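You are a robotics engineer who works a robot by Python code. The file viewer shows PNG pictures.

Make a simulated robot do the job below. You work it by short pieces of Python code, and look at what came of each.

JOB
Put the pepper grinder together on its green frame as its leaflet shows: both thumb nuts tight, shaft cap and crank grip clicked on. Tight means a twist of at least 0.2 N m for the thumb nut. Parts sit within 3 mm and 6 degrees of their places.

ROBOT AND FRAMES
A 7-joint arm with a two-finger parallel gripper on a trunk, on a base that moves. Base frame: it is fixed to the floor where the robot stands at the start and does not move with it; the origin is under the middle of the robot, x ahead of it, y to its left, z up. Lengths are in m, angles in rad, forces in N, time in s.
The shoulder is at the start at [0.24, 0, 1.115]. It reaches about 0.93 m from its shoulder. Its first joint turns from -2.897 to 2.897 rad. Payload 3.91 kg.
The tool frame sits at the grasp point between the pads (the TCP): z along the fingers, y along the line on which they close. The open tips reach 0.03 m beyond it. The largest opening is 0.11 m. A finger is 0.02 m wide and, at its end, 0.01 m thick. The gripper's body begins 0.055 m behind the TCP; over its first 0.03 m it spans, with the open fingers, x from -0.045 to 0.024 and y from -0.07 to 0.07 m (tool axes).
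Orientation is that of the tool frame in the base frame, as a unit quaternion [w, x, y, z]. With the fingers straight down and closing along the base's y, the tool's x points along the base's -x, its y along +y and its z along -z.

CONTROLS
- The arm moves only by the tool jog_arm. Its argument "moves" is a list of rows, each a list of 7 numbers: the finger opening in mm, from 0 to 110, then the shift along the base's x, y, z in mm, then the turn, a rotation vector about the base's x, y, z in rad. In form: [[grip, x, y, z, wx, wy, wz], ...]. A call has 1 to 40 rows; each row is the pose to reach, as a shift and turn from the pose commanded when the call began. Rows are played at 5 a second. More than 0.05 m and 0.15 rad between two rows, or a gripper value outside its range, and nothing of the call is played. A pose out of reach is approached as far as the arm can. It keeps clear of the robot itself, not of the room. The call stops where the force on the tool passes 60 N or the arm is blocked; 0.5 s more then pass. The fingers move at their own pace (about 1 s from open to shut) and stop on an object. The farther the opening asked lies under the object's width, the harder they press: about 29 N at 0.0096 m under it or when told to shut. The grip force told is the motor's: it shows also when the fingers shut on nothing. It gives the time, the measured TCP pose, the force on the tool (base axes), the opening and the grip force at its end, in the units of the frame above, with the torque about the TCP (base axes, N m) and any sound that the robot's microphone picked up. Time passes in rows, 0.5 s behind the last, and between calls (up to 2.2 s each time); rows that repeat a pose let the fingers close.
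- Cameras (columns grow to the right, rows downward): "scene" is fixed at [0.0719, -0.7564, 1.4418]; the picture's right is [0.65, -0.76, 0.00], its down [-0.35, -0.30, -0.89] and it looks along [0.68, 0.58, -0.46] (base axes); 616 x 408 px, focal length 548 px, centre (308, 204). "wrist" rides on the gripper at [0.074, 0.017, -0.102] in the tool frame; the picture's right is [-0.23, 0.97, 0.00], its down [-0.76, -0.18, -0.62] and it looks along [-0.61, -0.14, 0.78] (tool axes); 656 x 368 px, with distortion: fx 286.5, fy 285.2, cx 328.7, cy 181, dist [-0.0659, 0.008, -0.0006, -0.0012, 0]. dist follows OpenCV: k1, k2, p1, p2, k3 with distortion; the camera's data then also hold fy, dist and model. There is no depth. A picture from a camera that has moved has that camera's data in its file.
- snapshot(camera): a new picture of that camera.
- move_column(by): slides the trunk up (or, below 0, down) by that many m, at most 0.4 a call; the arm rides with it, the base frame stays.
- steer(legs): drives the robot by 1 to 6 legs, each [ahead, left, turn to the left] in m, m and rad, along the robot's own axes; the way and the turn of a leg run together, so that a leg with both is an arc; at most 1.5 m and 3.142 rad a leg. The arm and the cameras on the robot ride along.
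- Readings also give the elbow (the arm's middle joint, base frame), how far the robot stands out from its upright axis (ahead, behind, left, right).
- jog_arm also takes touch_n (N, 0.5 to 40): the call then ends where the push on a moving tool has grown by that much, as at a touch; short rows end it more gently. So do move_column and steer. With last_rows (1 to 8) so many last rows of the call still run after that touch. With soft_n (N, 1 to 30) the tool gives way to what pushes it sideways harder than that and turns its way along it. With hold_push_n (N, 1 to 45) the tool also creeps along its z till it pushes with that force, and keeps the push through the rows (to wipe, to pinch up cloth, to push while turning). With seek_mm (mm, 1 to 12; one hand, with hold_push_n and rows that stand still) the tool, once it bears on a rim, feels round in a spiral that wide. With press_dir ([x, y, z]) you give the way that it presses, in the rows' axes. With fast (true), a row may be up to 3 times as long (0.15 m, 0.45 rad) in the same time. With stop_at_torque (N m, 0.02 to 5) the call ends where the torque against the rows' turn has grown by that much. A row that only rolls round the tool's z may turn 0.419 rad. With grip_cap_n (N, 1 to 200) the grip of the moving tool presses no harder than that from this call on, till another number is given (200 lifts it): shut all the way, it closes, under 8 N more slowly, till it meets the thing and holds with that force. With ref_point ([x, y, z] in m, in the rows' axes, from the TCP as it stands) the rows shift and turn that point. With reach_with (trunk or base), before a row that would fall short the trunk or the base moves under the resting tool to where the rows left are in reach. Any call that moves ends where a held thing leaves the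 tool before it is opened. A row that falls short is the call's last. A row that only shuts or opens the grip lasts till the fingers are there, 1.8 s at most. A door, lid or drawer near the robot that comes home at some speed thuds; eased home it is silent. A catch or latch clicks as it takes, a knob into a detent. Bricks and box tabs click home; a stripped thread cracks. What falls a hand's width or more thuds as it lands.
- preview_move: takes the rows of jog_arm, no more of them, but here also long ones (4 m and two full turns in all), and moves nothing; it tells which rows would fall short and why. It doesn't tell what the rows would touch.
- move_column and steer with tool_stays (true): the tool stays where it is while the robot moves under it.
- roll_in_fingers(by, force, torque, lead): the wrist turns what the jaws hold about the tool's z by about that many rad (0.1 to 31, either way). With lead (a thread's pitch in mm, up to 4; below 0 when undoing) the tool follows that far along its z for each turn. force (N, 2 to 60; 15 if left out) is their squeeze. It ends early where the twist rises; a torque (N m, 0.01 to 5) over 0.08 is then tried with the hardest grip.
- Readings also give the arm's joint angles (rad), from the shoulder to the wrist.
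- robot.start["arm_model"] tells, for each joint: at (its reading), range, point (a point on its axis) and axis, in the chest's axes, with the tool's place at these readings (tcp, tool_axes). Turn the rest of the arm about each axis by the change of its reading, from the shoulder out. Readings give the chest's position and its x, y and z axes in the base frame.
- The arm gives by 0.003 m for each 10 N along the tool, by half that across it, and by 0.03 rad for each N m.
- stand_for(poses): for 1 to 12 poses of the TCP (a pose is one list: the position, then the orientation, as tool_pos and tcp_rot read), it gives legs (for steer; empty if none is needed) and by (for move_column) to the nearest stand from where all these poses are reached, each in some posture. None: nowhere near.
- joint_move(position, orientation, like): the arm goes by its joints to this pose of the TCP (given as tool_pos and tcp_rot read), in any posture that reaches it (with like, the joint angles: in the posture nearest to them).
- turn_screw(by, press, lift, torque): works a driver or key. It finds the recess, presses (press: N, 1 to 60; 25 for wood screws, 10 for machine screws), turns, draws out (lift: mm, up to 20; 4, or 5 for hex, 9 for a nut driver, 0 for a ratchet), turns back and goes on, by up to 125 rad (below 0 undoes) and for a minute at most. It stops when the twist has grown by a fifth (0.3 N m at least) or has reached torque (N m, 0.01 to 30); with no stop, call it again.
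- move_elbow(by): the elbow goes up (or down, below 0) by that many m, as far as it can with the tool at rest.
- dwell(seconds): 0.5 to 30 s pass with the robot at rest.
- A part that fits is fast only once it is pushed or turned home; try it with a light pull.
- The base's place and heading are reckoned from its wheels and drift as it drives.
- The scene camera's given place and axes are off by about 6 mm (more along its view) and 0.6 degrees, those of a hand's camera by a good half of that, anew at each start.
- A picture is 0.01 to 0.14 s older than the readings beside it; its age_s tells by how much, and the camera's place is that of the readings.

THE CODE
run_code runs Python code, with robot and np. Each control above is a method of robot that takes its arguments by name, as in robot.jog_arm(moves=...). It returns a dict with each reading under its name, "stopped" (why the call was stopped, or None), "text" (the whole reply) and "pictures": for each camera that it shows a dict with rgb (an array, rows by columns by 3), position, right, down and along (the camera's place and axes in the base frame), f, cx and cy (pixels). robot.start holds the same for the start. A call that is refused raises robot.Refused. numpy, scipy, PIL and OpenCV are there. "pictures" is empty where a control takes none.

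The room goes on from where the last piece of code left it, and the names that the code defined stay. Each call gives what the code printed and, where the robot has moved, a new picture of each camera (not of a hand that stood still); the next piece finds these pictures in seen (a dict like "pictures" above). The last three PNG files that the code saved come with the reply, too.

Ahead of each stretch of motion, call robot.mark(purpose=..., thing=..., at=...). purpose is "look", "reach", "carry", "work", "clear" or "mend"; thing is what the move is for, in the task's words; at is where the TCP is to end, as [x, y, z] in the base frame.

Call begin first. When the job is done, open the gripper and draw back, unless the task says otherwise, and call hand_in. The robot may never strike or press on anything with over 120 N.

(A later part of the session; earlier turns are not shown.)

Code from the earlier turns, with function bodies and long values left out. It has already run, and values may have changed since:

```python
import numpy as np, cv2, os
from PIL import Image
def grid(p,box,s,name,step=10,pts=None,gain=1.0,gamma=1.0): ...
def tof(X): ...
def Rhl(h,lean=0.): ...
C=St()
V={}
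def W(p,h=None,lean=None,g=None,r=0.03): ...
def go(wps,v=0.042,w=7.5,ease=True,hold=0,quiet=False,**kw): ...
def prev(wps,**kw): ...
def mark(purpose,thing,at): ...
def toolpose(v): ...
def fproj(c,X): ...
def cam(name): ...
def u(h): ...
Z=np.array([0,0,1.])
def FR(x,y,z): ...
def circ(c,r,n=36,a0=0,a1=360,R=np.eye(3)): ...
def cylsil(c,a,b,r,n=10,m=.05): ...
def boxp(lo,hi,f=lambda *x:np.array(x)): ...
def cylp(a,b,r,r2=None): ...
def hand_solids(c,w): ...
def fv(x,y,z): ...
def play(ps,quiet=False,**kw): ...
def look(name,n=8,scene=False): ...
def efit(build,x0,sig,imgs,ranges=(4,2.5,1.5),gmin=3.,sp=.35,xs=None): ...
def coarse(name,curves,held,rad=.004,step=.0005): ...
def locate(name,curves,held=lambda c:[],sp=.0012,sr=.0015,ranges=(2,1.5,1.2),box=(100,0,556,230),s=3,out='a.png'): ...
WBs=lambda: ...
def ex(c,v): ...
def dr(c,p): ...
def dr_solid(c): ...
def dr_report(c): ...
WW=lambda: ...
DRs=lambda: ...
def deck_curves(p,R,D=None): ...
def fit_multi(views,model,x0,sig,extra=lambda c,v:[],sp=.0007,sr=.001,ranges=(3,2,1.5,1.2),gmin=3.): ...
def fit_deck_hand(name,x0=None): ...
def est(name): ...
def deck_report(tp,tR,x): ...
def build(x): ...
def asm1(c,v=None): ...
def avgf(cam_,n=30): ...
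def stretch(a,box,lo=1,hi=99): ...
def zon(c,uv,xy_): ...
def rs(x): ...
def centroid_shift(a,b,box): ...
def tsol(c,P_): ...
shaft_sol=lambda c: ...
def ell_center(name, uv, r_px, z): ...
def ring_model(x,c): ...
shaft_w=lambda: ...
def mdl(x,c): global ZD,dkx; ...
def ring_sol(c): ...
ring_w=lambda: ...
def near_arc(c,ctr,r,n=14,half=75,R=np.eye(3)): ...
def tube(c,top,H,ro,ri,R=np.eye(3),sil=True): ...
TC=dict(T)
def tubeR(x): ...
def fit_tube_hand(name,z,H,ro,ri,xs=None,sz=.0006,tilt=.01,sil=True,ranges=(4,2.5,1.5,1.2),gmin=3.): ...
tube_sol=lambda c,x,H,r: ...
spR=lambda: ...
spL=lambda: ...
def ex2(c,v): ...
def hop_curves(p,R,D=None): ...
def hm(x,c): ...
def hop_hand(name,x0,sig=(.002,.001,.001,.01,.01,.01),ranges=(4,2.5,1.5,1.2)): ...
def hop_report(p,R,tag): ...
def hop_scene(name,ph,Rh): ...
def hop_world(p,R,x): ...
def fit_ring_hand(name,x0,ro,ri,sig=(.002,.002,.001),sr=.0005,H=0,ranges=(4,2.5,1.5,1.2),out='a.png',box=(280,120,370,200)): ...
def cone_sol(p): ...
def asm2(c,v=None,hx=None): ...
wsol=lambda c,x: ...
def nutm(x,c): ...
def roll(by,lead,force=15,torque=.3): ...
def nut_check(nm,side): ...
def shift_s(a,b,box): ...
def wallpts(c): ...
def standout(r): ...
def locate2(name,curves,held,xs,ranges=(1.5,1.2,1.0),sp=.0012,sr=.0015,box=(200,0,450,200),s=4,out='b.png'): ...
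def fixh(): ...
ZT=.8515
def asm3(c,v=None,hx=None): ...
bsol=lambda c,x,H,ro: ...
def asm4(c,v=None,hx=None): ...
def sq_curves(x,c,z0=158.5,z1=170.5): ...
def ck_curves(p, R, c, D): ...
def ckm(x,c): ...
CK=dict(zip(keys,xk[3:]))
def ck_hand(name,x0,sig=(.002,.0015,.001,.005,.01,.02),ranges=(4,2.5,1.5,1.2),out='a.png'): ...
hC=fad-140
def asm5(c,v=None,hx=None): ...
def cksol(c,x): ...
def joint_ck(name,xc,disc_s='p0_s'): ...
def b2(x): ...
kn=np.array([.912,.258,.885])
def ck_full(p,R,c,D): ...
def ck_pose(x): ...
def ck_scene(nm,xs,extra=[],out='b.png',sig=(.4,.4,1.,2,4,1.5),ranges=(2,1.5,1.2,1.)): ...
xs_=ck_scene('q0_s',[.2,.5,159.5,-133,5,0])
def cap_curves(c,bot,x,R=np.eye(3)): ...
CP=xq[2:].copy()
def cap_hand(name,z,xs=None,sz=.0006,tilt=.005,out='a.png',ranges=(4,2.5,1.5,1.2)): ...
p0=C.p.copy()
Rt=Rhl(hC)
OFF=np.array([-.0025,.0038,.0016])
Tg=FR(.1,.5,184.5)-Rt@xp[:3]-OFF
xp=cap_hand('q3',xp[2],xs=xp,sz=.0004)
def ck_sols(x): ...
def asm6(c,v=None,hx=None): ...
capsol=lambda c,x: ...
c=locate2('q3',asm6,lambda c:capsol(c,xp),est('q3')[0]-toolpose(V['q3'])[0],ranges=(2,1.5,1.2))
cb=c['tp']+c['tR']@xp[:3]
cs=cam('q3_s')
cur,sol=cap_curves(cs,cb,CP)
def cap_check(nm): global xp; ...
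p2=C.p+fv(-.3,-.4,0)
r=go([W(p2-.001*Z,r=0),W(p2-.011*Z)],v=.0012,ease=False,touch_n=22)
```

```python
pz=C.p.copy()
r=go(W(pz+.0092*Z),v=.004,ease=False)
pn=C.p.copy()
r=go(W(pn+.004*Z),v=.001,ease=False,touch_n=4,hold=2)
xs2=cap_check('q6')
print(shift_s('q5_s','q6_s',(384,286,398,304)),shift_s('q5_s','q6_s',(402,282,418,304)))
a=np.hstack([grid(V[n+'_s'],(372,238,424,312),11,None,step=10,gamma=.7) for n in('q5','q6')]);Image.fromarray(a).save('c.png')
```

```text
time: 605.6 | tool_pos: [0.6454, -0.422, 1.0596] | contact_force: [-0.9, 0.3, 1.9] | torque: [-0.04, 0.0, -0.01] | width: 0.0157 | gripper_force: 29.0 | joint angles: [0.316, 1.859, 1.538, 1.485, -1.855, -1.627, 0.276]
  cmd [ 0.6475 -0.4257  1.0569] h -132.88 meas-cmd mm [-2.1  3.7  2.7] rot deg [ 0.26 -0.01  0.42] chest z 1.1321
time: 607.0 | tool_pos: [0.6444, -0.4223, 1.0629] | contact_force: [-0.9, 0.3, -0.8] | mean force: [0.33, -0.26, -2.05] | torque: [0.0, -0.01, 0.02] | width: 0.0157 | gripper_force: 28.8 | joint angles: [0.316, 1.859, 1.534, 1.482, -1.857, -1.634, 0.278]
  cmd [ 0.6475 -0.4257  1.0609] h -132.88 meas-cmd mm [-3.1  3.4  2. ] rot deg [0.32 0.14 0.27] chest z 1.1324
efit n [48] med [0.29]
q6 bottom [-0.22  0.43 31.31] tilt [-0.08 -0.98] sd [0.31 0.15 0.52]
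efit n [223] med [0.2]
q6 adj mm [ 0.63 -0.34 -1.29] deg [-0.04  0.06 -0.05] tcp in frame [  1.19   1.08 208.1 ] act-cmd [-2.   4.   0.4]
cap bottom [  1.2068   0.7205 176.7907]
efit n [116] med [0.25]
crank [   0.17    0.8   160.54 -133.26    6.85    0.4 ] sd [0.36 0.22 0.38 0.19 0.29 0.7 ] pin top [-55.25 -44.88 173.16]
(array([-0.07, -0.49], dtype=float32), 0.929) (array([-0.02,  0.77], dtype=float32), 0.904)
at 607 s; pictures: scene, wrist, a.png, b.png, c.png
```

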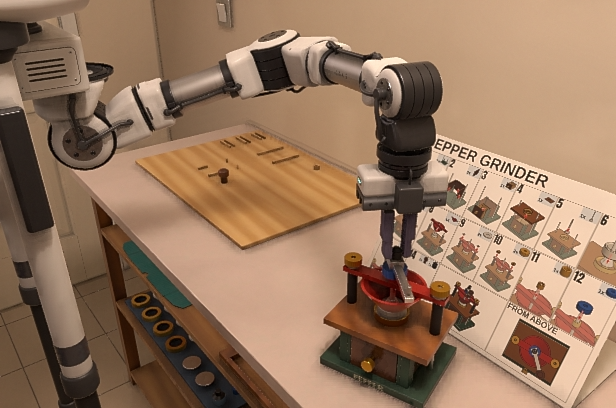

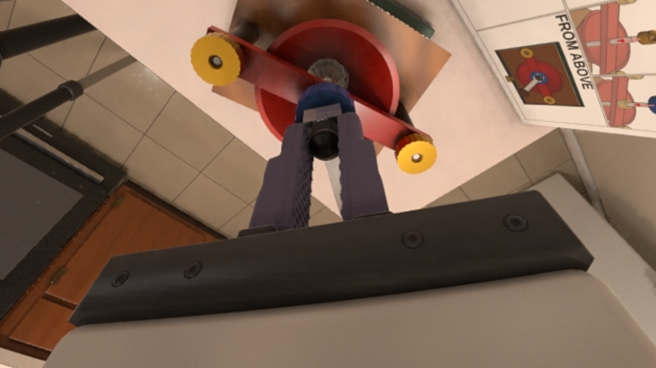

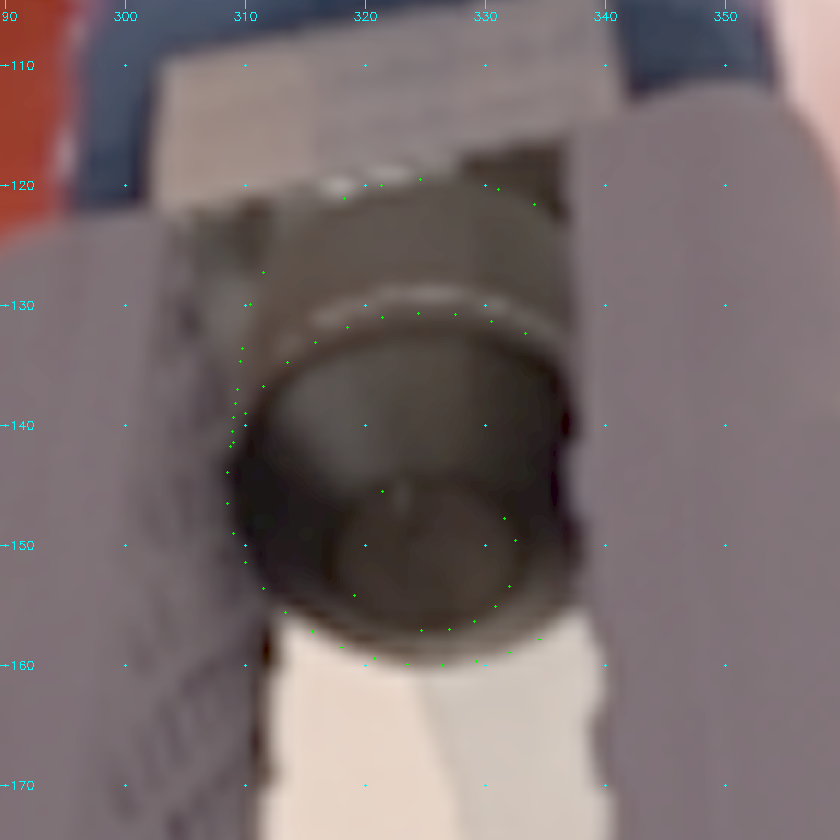

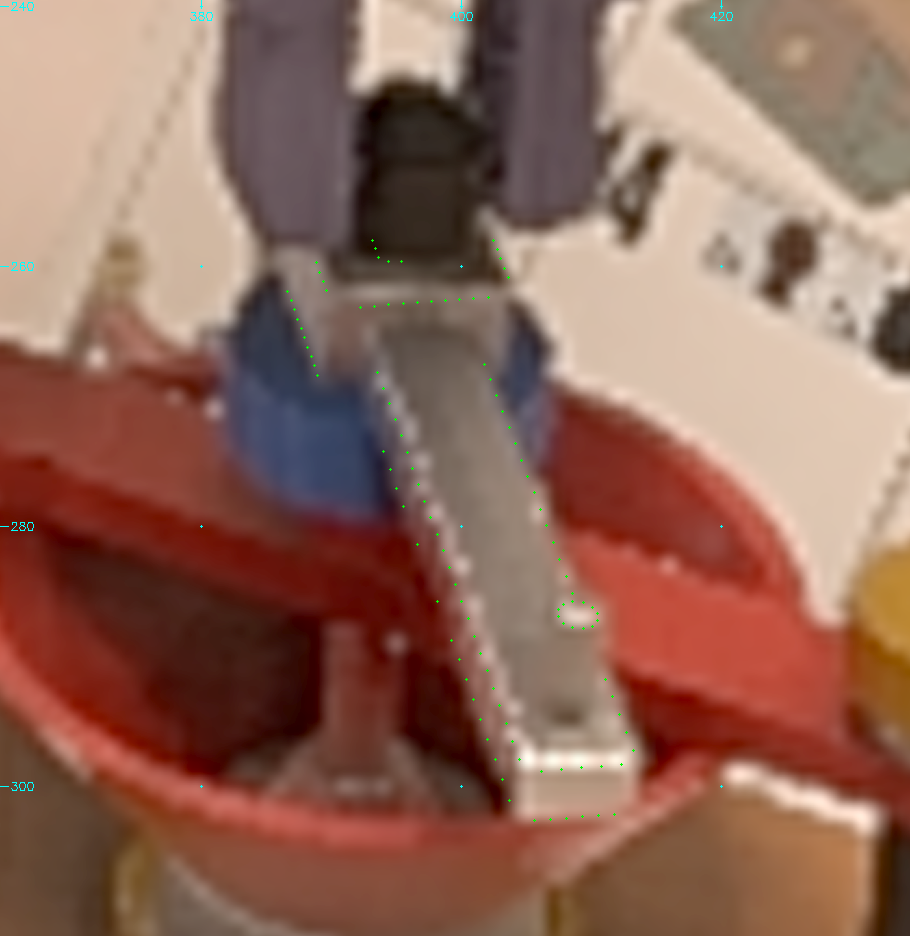

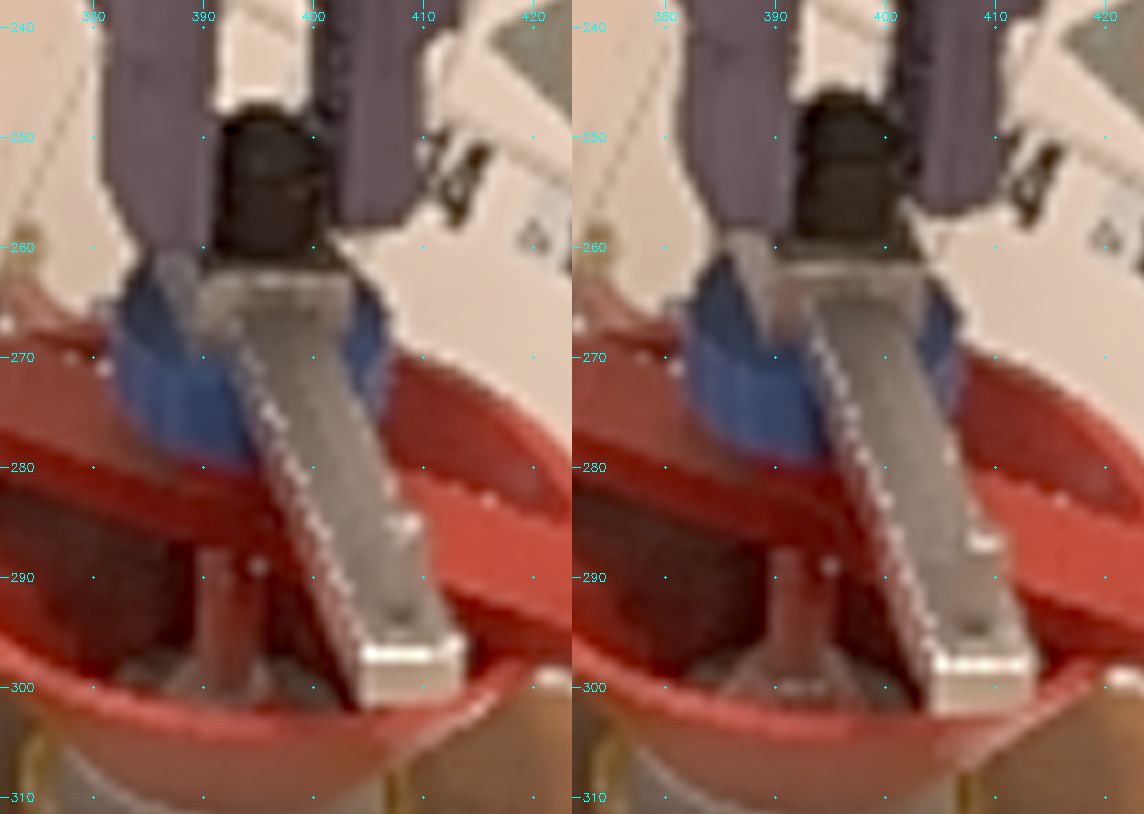

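```python
r=go(W(pn-.0012*Z+fv(-.3,-.3,0)),v=.003,ease=False)
look('q7',scene=True)
mark('clear','shaft cap',FR(0,0,250))
r=play([(C.p,C.R,26,C.h,C.lean)],quiet=True)
p0=C.p.copy()
def kn_pts(): pass
Hv=np.array([kn[0],kn[1],.945])-OFF
mark('reach','crank grip',[kn[0],kn[1],.895])
r=go([W(p0+.06*Z,g=30,r=.025),W([.76,-.1,1.08],-118,g=44,r=.15),W(Hv+.05*Z+np.array([-.005,-.015,0]),-103,r=.05),W(Hv,-103)])
look('r0',scene=True)
xs_=ck_scene('r0_s',xs2,extra=[cylp(FR(0,0,172),FR(0,0,189),.009)],ranges=(3,2,1.5,1.2,1))
U=fproj(cam('r0'),kn[None])[0];print(U)
_=grid(V['r0'],(int(U[0])-40,int(U[1])-50,int(U[0])+40,int(U[1])+35),11,'a.png',step=10,gamma=.5)
ims=[]
for nm,h in [('q2',48),('k1',48),('q0',48),('r0_s',12)]:
    U=fproj(cam(nm),np.r_[kn[:2],.871][None])[0];ims.append(grid(V[nm],(int(U[0])-h,int(U[1])-h,int(U[0])+h,int(U[1])+h),240//h,None,step=10 if h<20 else 20,gamma=.5))
Image.fromarray(np.vstack([np.hstack(ims[:2]),np.hstack(ims[2:])])).save('c.png')
```

```text
time: 607.6 | tool_pos: [0.6446, -0.4211, 1.0596] | contact_force: [0.7, 0.0, 3.5] | torque: [0.01, -0.01, 0.01] | width: 0.0157 | gripper_force: 28.6 | joint angles: [0.314, 1.855, 1.536, 1.489, -1.852, -1.628, 0.272]
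  cmd [ 0.6473 -0.426   1.0557] h -132.88 meas-cmd mm [-2.7  4.9  3.9] rot deg [0.11 0.05 0.27] chest z 1.1325
time: 613.3 | tool_pos: [0.9127, 0.2593, 0.9448] | contact_force: [-0.1, 0.9, 0.4] | torque: [-0.03, -0.01, 0.0] | width: 0.0437 | gripper_force: 0.2 | joint angles: [-1.559, 1.515, 1.496, 2.035, -1.557, -1.667, 1.1]
  cmd [0.9145 0.2542 0.9434] h -103.0 meas-cmd mm [-1.8  5.1  1.4] rot deg [ 0.11  0.23 -0.07] chest z 1.1341
efit n [115] med [0.25]
crank [  -0.09    0.76  158.42 -133.33    3.71    1.7 ] sd [0.36 0.22 0.34 0.18 0.25 0.73] pin top [-55.25 -43.98 174.94]
[328.585  112.4503]
at 613 s; pictures: scene, wrist, b.png, a.png, c.png
```

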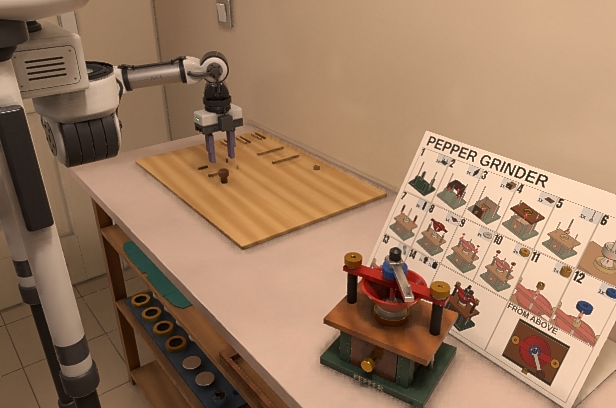

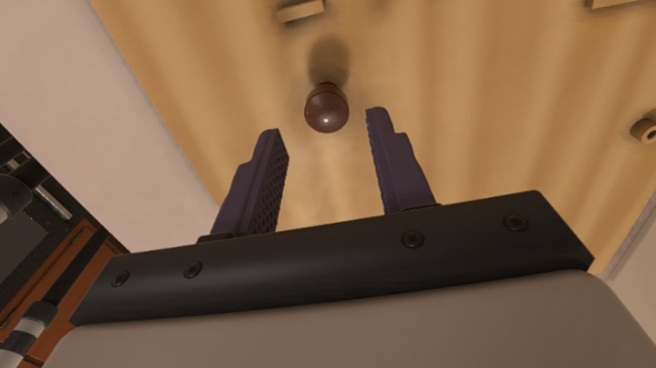

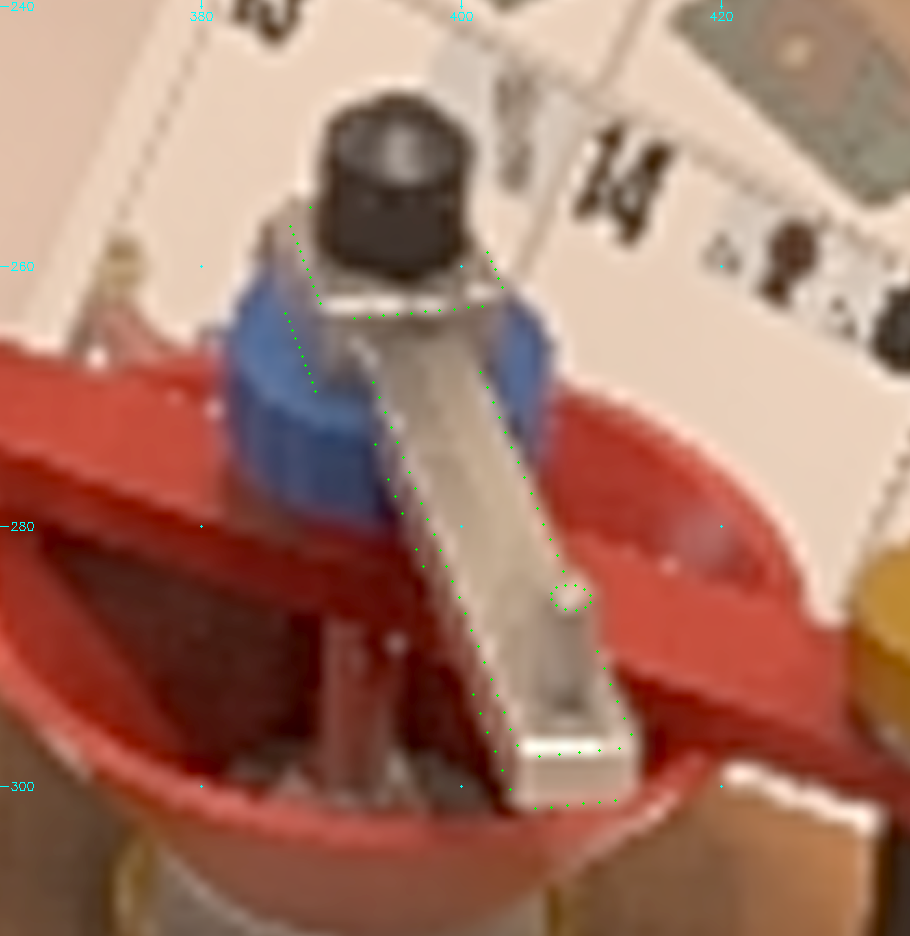

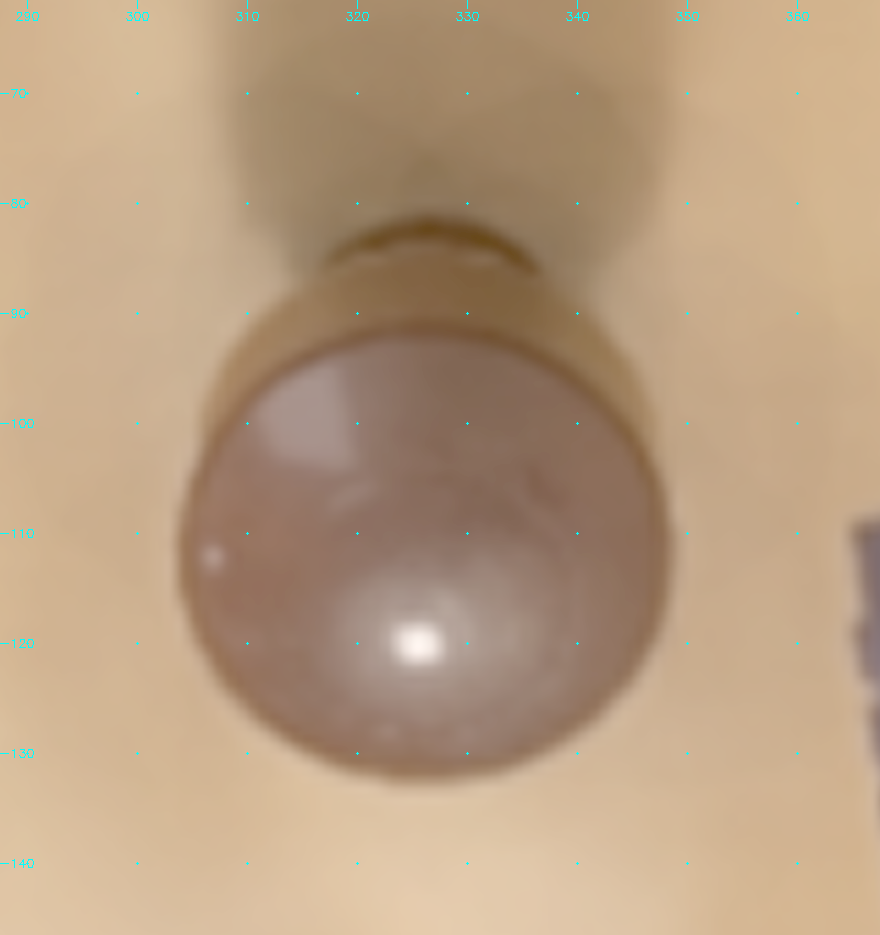

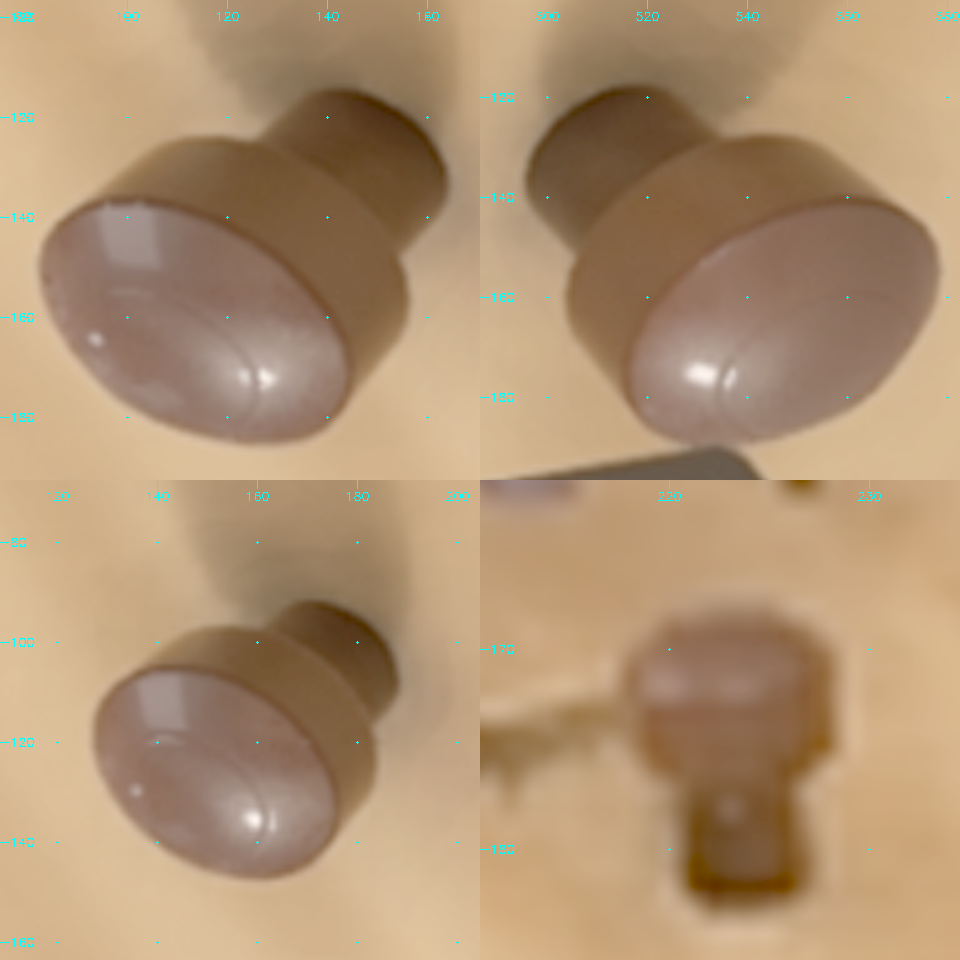

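```python
def kn_curves(c,bot,x,R=np.eye(3)):
    z1,z2,r0,r1=x;ax=R[:,2]
    cur=[circ(bot+ax*z2,r1,48,R=R),near_arc(c,bot+ax*z1,r1,R=R),near_arc(c,bot,r0,R=R)]+cylsil(c,bot+ax*z2,bot+ax*z1,r1,8,.15)+cylsil(c,bot+ax*z1,bot,r0,14,.1)
    return cur,[cylp(bot+ax*(z1+.0003),bot+ax*(z2-.0003),r1-.0005),cylp(bot+ax*z2,bot+ax*(z2+.004),r1-.0006,.007)]
vs_=['r0','q2','k1','q0','l1']
xg=[.9128,.258,.020,.033,.0085,.0135]
xg,sd,oo=fit_multi(vs_,lambda x,c:kn_curves(c,np.r_[x[:2],ZT],x[2:]),xg,[.002,.002,.003,.003,.001,.001],ranges=(6,4,3,2,1.5,1.2));print(xg.round(4),(sd*1e3).round(2))
ims=[]
for nm,o in list(zip(vs_,oo))[:4]:
    h=48;U=fproj(cam(nm),np.r_[kn[:2],.873][None])[0];ims.append(grid(V[nm],(int(U[0])-h,int(U[1])-h,int(U[0])+h,int(U[1])+h),5,None,step=0,gamma=.5,pts=o))
Image.fromarray(np.vstack([np.hstack(ims[:2]),np.hstack(ims[2:])])).save('c.png')
```

```text
efit n [89, 105, 89, 99, 96] med [0.2, 0.19, 0.1, 0.17, 0.25]
r0 [ 0.9  -1.31 -0.99] [-0.01 -0.01  0.  ]
q2 [-0.65  1.    0.99] [ 0.    0.05 -0.01]
k1 [-0.1   0.06  0.26] [-0.01 -0.02  0.  ]
q0 [-0.73  0.21  1.04] [-0.    0.03  0.  ]
l1 [0.75 0.19 0.46] [ 0.02 -0.03  0.  ]
[0.9114 0.2567 0.0197 0.0321 0.0087 0.0136] [0.32 0.33 0.1  0.09 0.03 0.03]
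at 613 s; pictures: c.png
```

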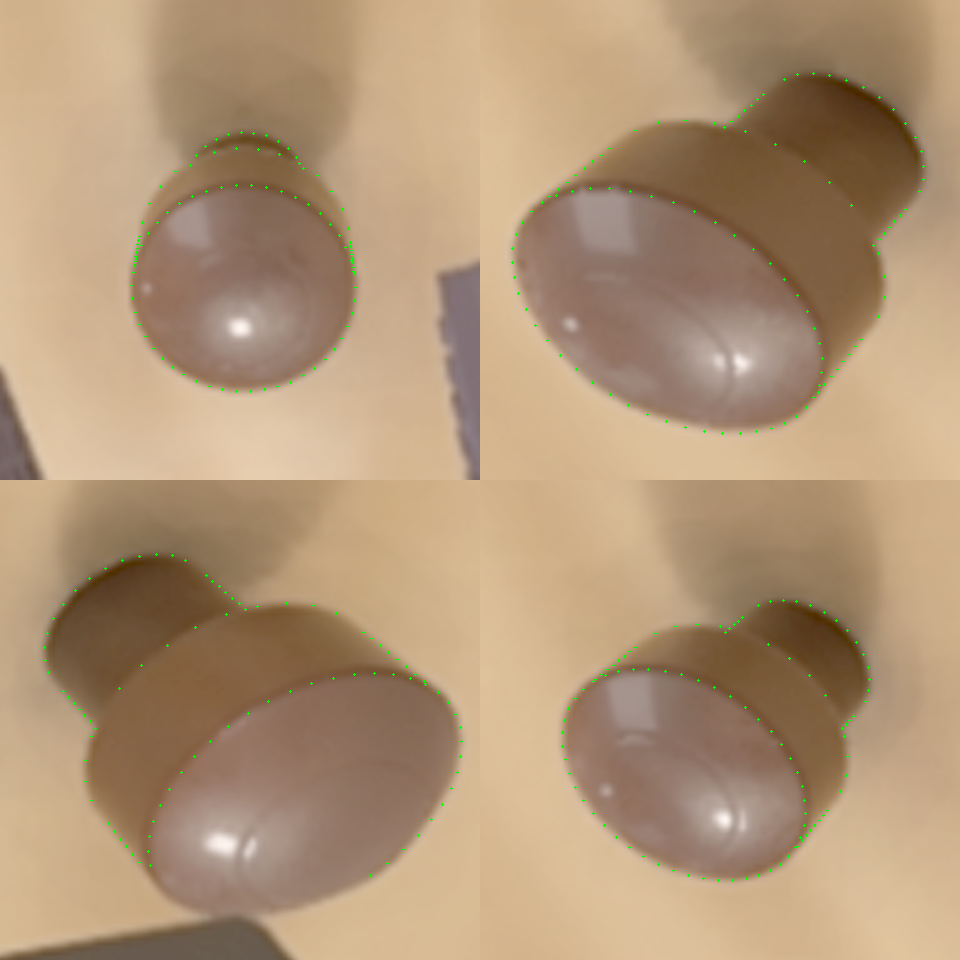

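```python
KN=xg[2:].copy();c=cam('r0')
G=np.r_[xg[:2],ZT+.014+.0302];Gc=C.p+(G-c['tp']);print(Gc-C.p)
r=go(W(Gc,g=37),v=.02,quiet=True)
look('r1')
def kn_hand(name,z,xs=None,sz=.0006,tilt=.005,out='a.png',ranges=(4,2.5,1.5,1.2)):
    def build(x):
        cur,sol=kn_curves(TC,x[:3],KN,tubeR(x));return [(TC,cur,sol+hand_solids(TC,V[name]['width']))]
    x,sd,o=efit(build,[0,0,z,0,0],[.002,.001,sz,tilt*.5,tilt],[V[name]['rgb']],ranges,xs=xs)
    print(name,'bottom',(x[:3]*1e3).round(2),'tilt',np.degrees(x[3:]).round(2),'sd',(sd[:3]*1e3).round(2))
    if out:grid(V[name],(280,95,370,190),10,out,step=10,gamma=.5,pts=o[0])
    return x
xo=kn_hand('r1',.0442,sz=.001,tilt=.002)
assert np.linalg.norm(xo[:2])<.0035
pc=C.p+cam('r1')['tR']@np.r_[xo[:2]*.7,0]
r=play([(pc,C.R,36,C.h,C.lean),(pc,C.R,0,C.h,C.lean),(pc,C.R,0,C.h,C.lean)])
look('r2');xo=kn_hand('r2',xo[2],sz=.0004)
if .023<r['width']<.03:
    LK=5.5;Rt=Rhl(hC,LK);axk=-Rt[:,2];assert axk@u(hC)>0
    ptop=FR(-55.3,-44,175)
    Tg=ptop+.006*axk-Rt@xo[:3]-OFF
    mark('carry','crank grip',ptop-.014*axk-Rt@xo[:3])
    p0=C.p.copy()
    wps=[W(p0+.09*Z,r=.05),W([.72,-.12,1.11],-118,2,r=.15),W(Tg+.045*axk,hC,LK,r=.025),W(Tg,hC,LK)]
    prev(wps);r=go(wps)
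    look('r3',scene=True)
    xo=kn_hand('r3',xo[2],xs=xo,sz=.0004)
    def asm7(c,v=None,hx=None):
        cur,sol=asm6(c,v,hx);return cur,sol+[cylp(FR(0,.5,172),FR(0,.5,190),.0092)]
    knsol=lambda c,x:[tsol(c,cylp(x[:3],x[:3]-np.array([0,0,.02]),.0095)),tsol(c,cylp(x[:3]-np.array([0,0,.019]),x[:3]-np.array([0,0,.036]),.0145))]
    c=locate2('r3',asm7,lambda c:knsol(c,xo),est('r3')[0]-toolpose(V['r3'])[0],ranges=(2,1.5,1.2),box=(180,0,460,200))
    kb=c['tp']+c['tR']@xo[:3];print('knob bottom',tof(kb))
    cs=cam('r3_s');cur,sol=kn_curves(cs,kb,KN,c['tR']@tubeR(xo))
    _=grid(cs,(380,245,440,310),14,'c.png',step=10,gamma=.6,pts=fproj(cs,np.vstack([k[0] for k in cur])))
```

```text
[-0.0005 -0.0018 -0.0484]
efit n [91] med [0.16]
r1 bottom [ 1.37 -0.25 44.57] tilt [0. 0.] sd [0.11 0.05 0.19]
time: 615.8 | tool_pos: [0.9117, 0.258, 0.8958] | contact_force: [-0.2, -0.6, -0.6] | mean force: [0.0, 0.04, 0.28] | torque: [0.02, -0.03, 0.01] | width: 0.0263 | gripper_force: 29.1 | joint angles: [-1.564, 1.447, 1.583, 2.037, -1.456, -1.618, 1.101]
  cmd [0.914  0.2534 0.895 ] h -103.0 meas-cmd mm [-2.3  4.6  0.8] rot deg [0.09 0.07 0.09] chest z 1.1341
efit n [69] med [0.17]
r2 bottom [-0.25 -0.03 45.06] tilt [-0.01  0.5 ] sd [0.13 0.08 0.21]
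25 rows: every row is in reach
time: 621.5 | tool_pos: [0.5922, -0.4769, 1.0791] | contact_force: [0.3, 0.4, 0.1] | torque: [-0.02, 0.03, -0.01] | width: 0.0263 | gripper_force: 29.1 | joint angles: [0.604, 1.885, 1.609, 1.185, -1.852, -1.749, 0.302]
  cmd [ 0.5945 -0.4807  1.0774] h -132.88 meas-cmd mm [-2.3  3.8  1.7] rot deg [0.29 0.12 0.12] chest z 1.1336
efit n [59] med [0.11]
r3 bottom [-0.42 -0.07 45.07] tilt [-0.1   0.11] sd [0.13 0.07 0.21]
efit n [116] med [0.17]
r3 adj mm [ 1.01 -0.44  0.35] deg [-0.04 -0.02 -0.04] tcp in frame [-57.96 -47.09 225.89] act-cmd [-1.6  3.8  1.6]
knob bottom [-55.0436 -44.2749 180.9942]
at 621 s; pictures: scene, wrist, a.png, b.png, c.png
```

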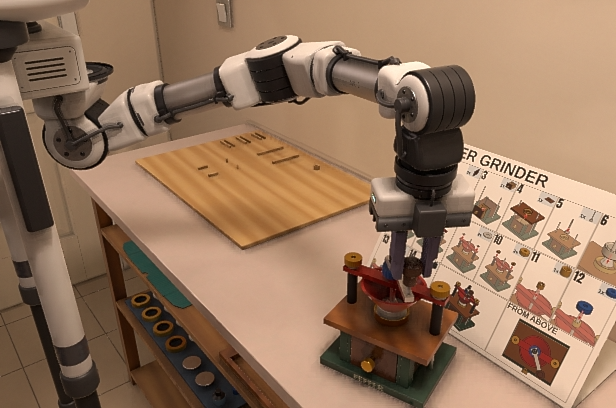

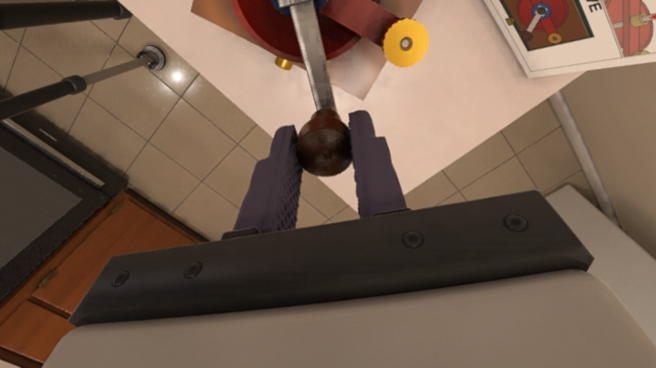

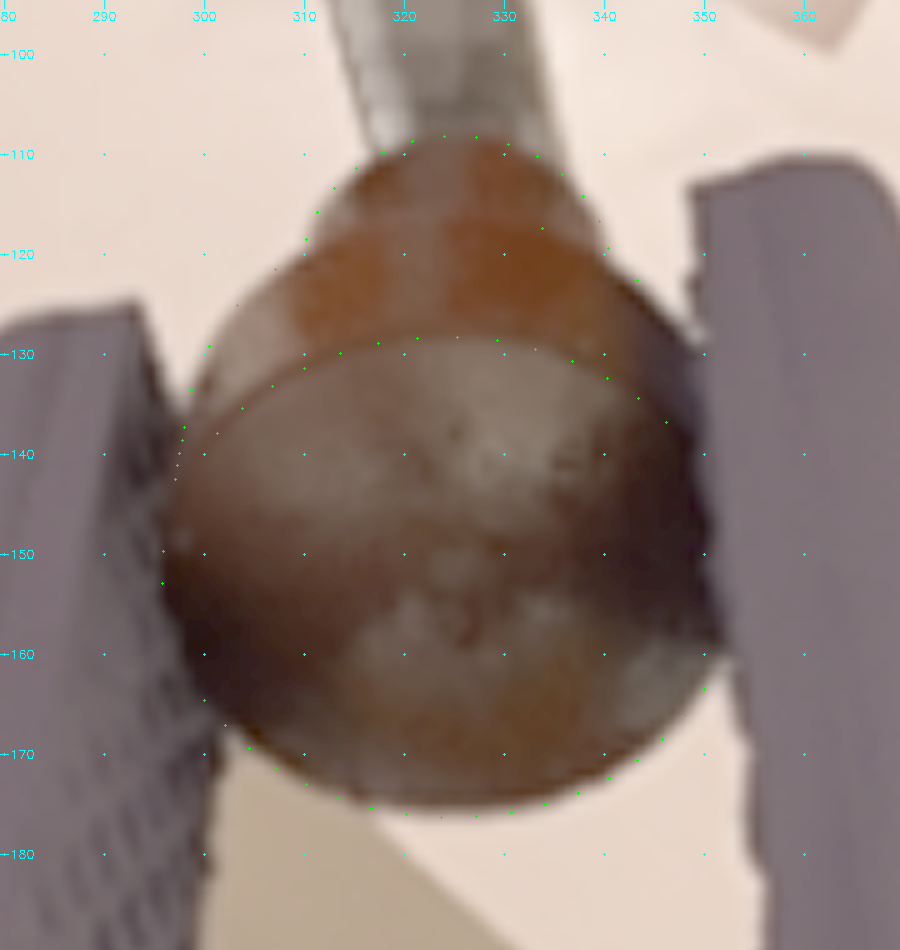

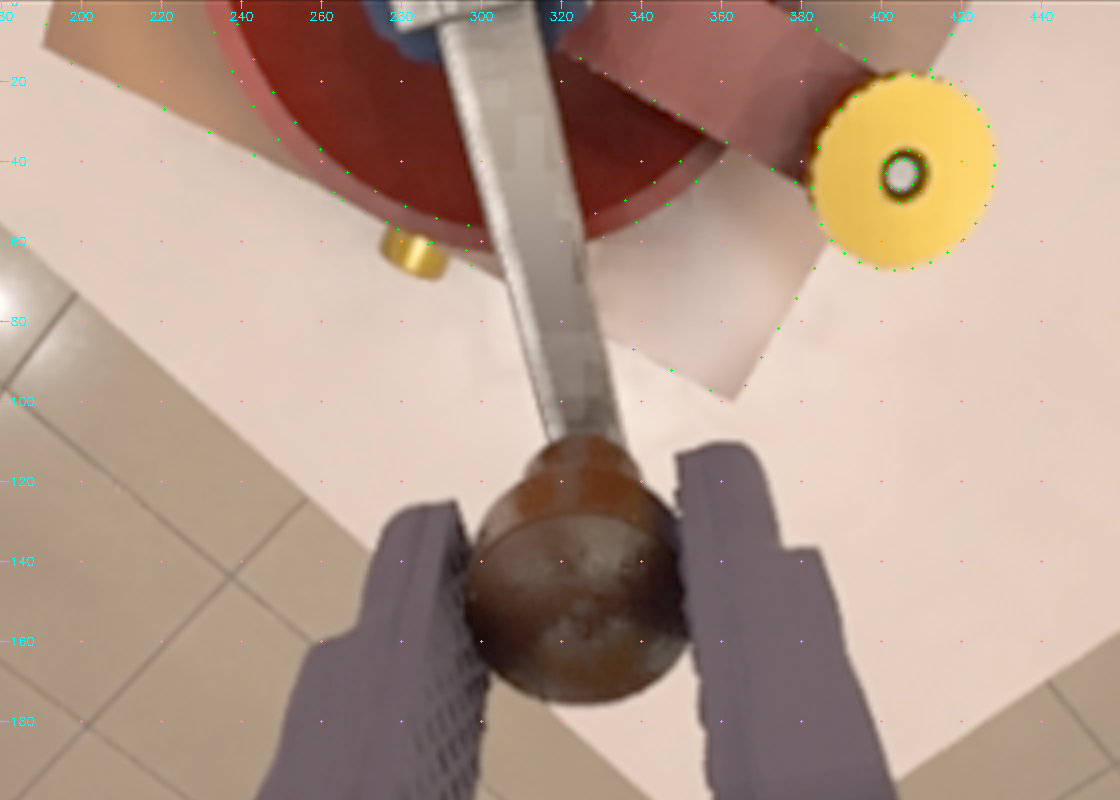

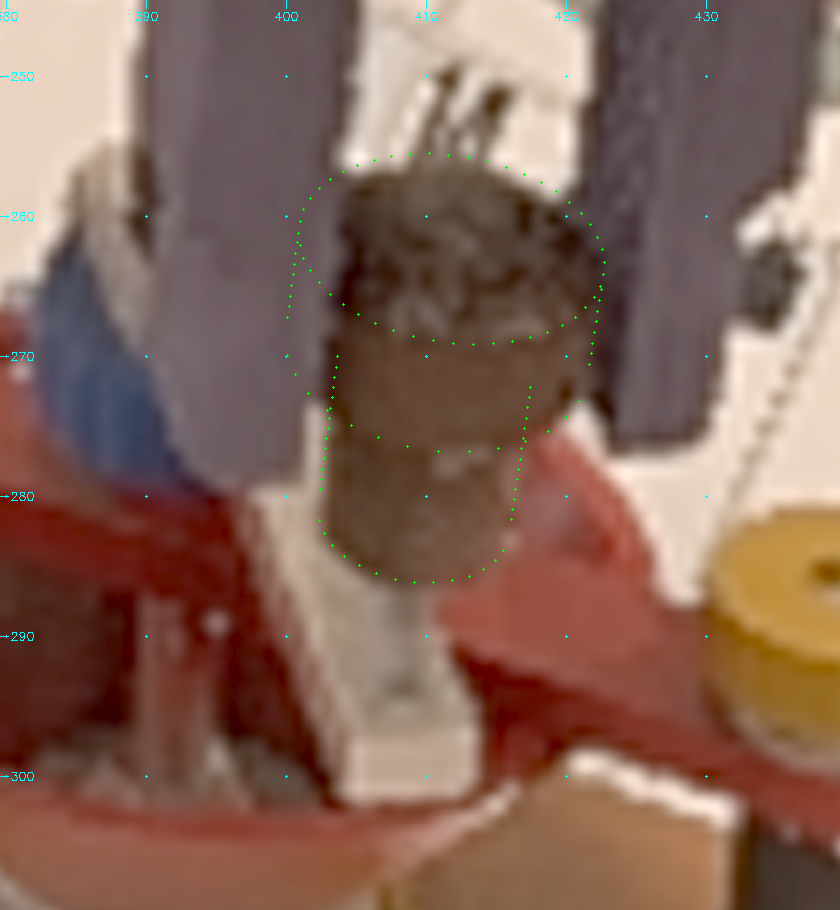

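```python
def ck_both(nm,sn,xs,held_s=[]):
    cw=cam(nm);cs=cam(sn);capS=[cylp(FR(0,.5,172),FR(0,.5,190),.0092)]
    def b1(x):
        out=[]
        cur,sol=ck_full(*ck_pose(x),cw,CK);out.append((cw,cur[:-2],sol+capS+knsol(cw,xo)+hand_solids(cw,V[nm]['width'])))
        cur,sol=ck_full(*ck_pose(x),cs,CK);out.append((cs,cur,sol+capS+held_s));return out
    x,sd,o=efit(b1,[.1,.6,159.3,-133,4,0],(.6,.6,1.,2,4,1.5),[cw['rgb'],cs['rgb']],(2,1.5,1.2,1),xs=xs);p,R=ck_pose(x)
    pt=p+R@np.array([CK['L'],0,CK['zp']])*1e-3
    print('crank',x.round(2),'sd',sd.round(2),'pin top',tof(pt).round(2))
    grid(cw,(260,0,370,140),7,'a.png',step=20,gamma=.7,pts=o[0]);grid(cs,(365,240,435,312),13,'b.png',step=20,gamma=.7,pts=o[1])
    return x,pt,R
xs3,pt,Rp=ck_both('r3','r0_s',xs_)
c=cam('r3');d=c['tR'].T@(pt-kb);print('pin top from knob bottom, tool mm',(d*1e3).round(2),'pin axis in tool',np.degrees(c['tR'].T@Rp[:,2])[:2].round(2))
```

```text
efit n [43, 115] med [0.4, 0.26]
crank [   0.61    0.99  157.91 -133.56    3.63    1.15] sd [0.1  0.12 0.21 0.11 0.22 0.72] pin top [-54.59 -43.67 174.54]
pin top from knob bottom, tool mm [ 0.09 -0.14  6.5 ] pin axis in tool [ 2.06 -1.45]
at 621 s; pictures: a.png, b.png
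```

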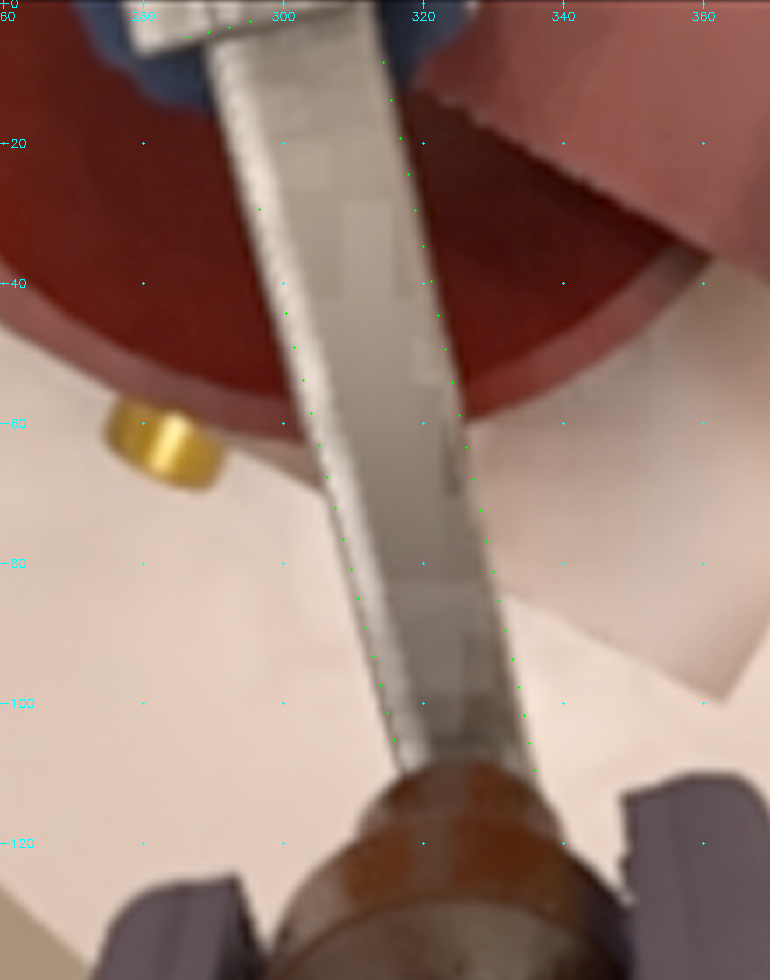

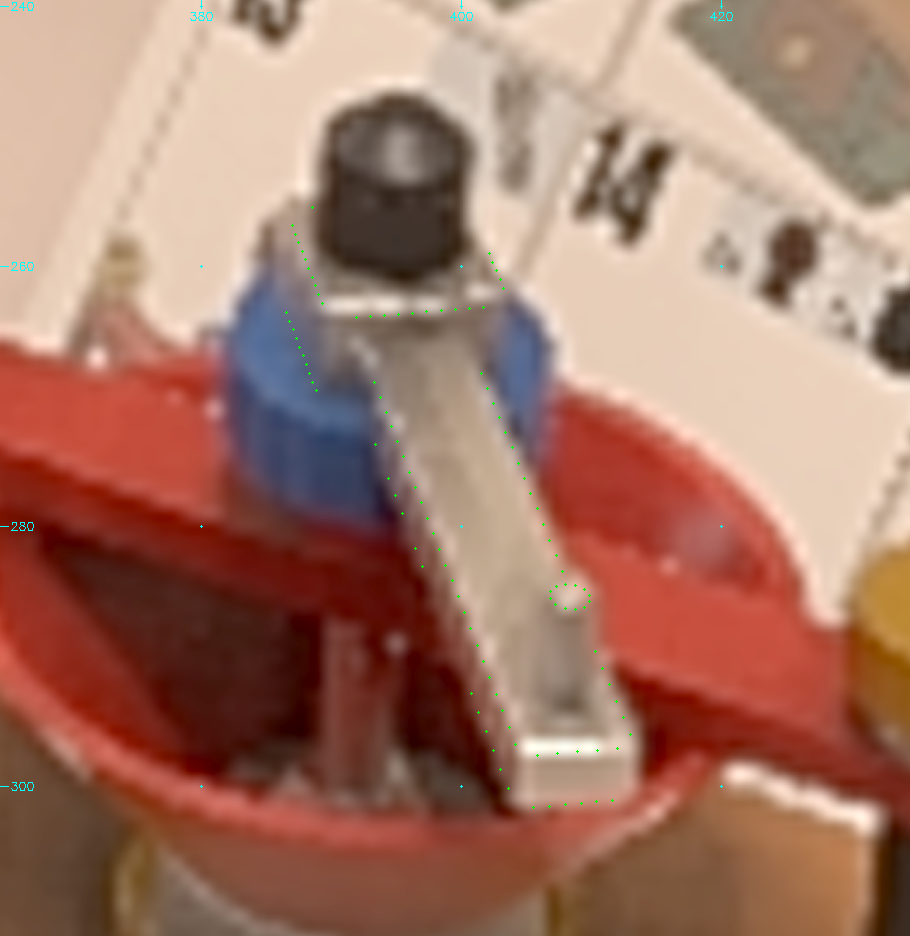

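```python
pk0=C.p.copy();kb0=kb.copy()
r=go(W(pk0-.027*axk),v=.003,ease=False,touch_n=3.5)
def kn_check(nm,xs):
    look(nm,scene=True)
    x=kn_hand(nm,xo[2],xs=xo,sz=.001,tilt=.03,out=None)
    c=locate2(nm,asm7,lambda c:knsol(c,x),est(nm)[0]-toolpose(V[nm])[0],ranges=(2,1.5,1.2),out=None)
    kb=c['tp']+c['tR']@x[:3];print('knob bottom',tof(kb),'travel',((kb0-kb)@axk*1e3).round(2))
    a=np.hstack([grid(V[n+'_s'],(375,240,435,315),11,None,step=10,gamma=.6) for n in('r3',nm)]);Image.fromarray(a).save('c.png')
    grid(V[nm],(240,0,420,190),5,'a.png',step=20,gamma=.7)
    return kb
kb=kn_check('r4',xs3)
```

```text
time: 623.9 | tool_pos: [0.5932, -0.4748, 1.0576] | contact_force: [-0.4, 0.1, 0.8] | torque: [0.03, -0.05, 0.0] | width: 0.0263 | gripper_force: 29.3 | joint angles: [0.59, 1.852, 1.611, 1.222, -1.826, -1.728, 0.283] | heard: snap, pop | stopped in row 9: the force on the tool changed by as much as was asked; the commanded pose now lies on the row's line, as far along as the tool got
  cmd [ 0.5959 -0.4792  1.0559] h -132.88 meas-cmd mm [-2.7  4.4  1.7] rot deg [0.45 0.06 0.12] chest z 1.1336
efit n [56] med [0.16]
r4 bottom [ 0.14 -0.07 45.06] tilt [-0.17  1.43] sd [0.17 0.1  0.25]
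efit n [115] med [0.24]
r4 adj mm [0.9  0.46 0.45] deg [-0.04 -0.02 -0.05] tcp in frame [-57.61 -44.85 204.78] act-cmd [-3.   4.6  2. ]
knob bottom [-54.2073 -41.643  159.9563] travel 21.16
at 624 s; pictures: scene, wrist, c.png, a.png
```

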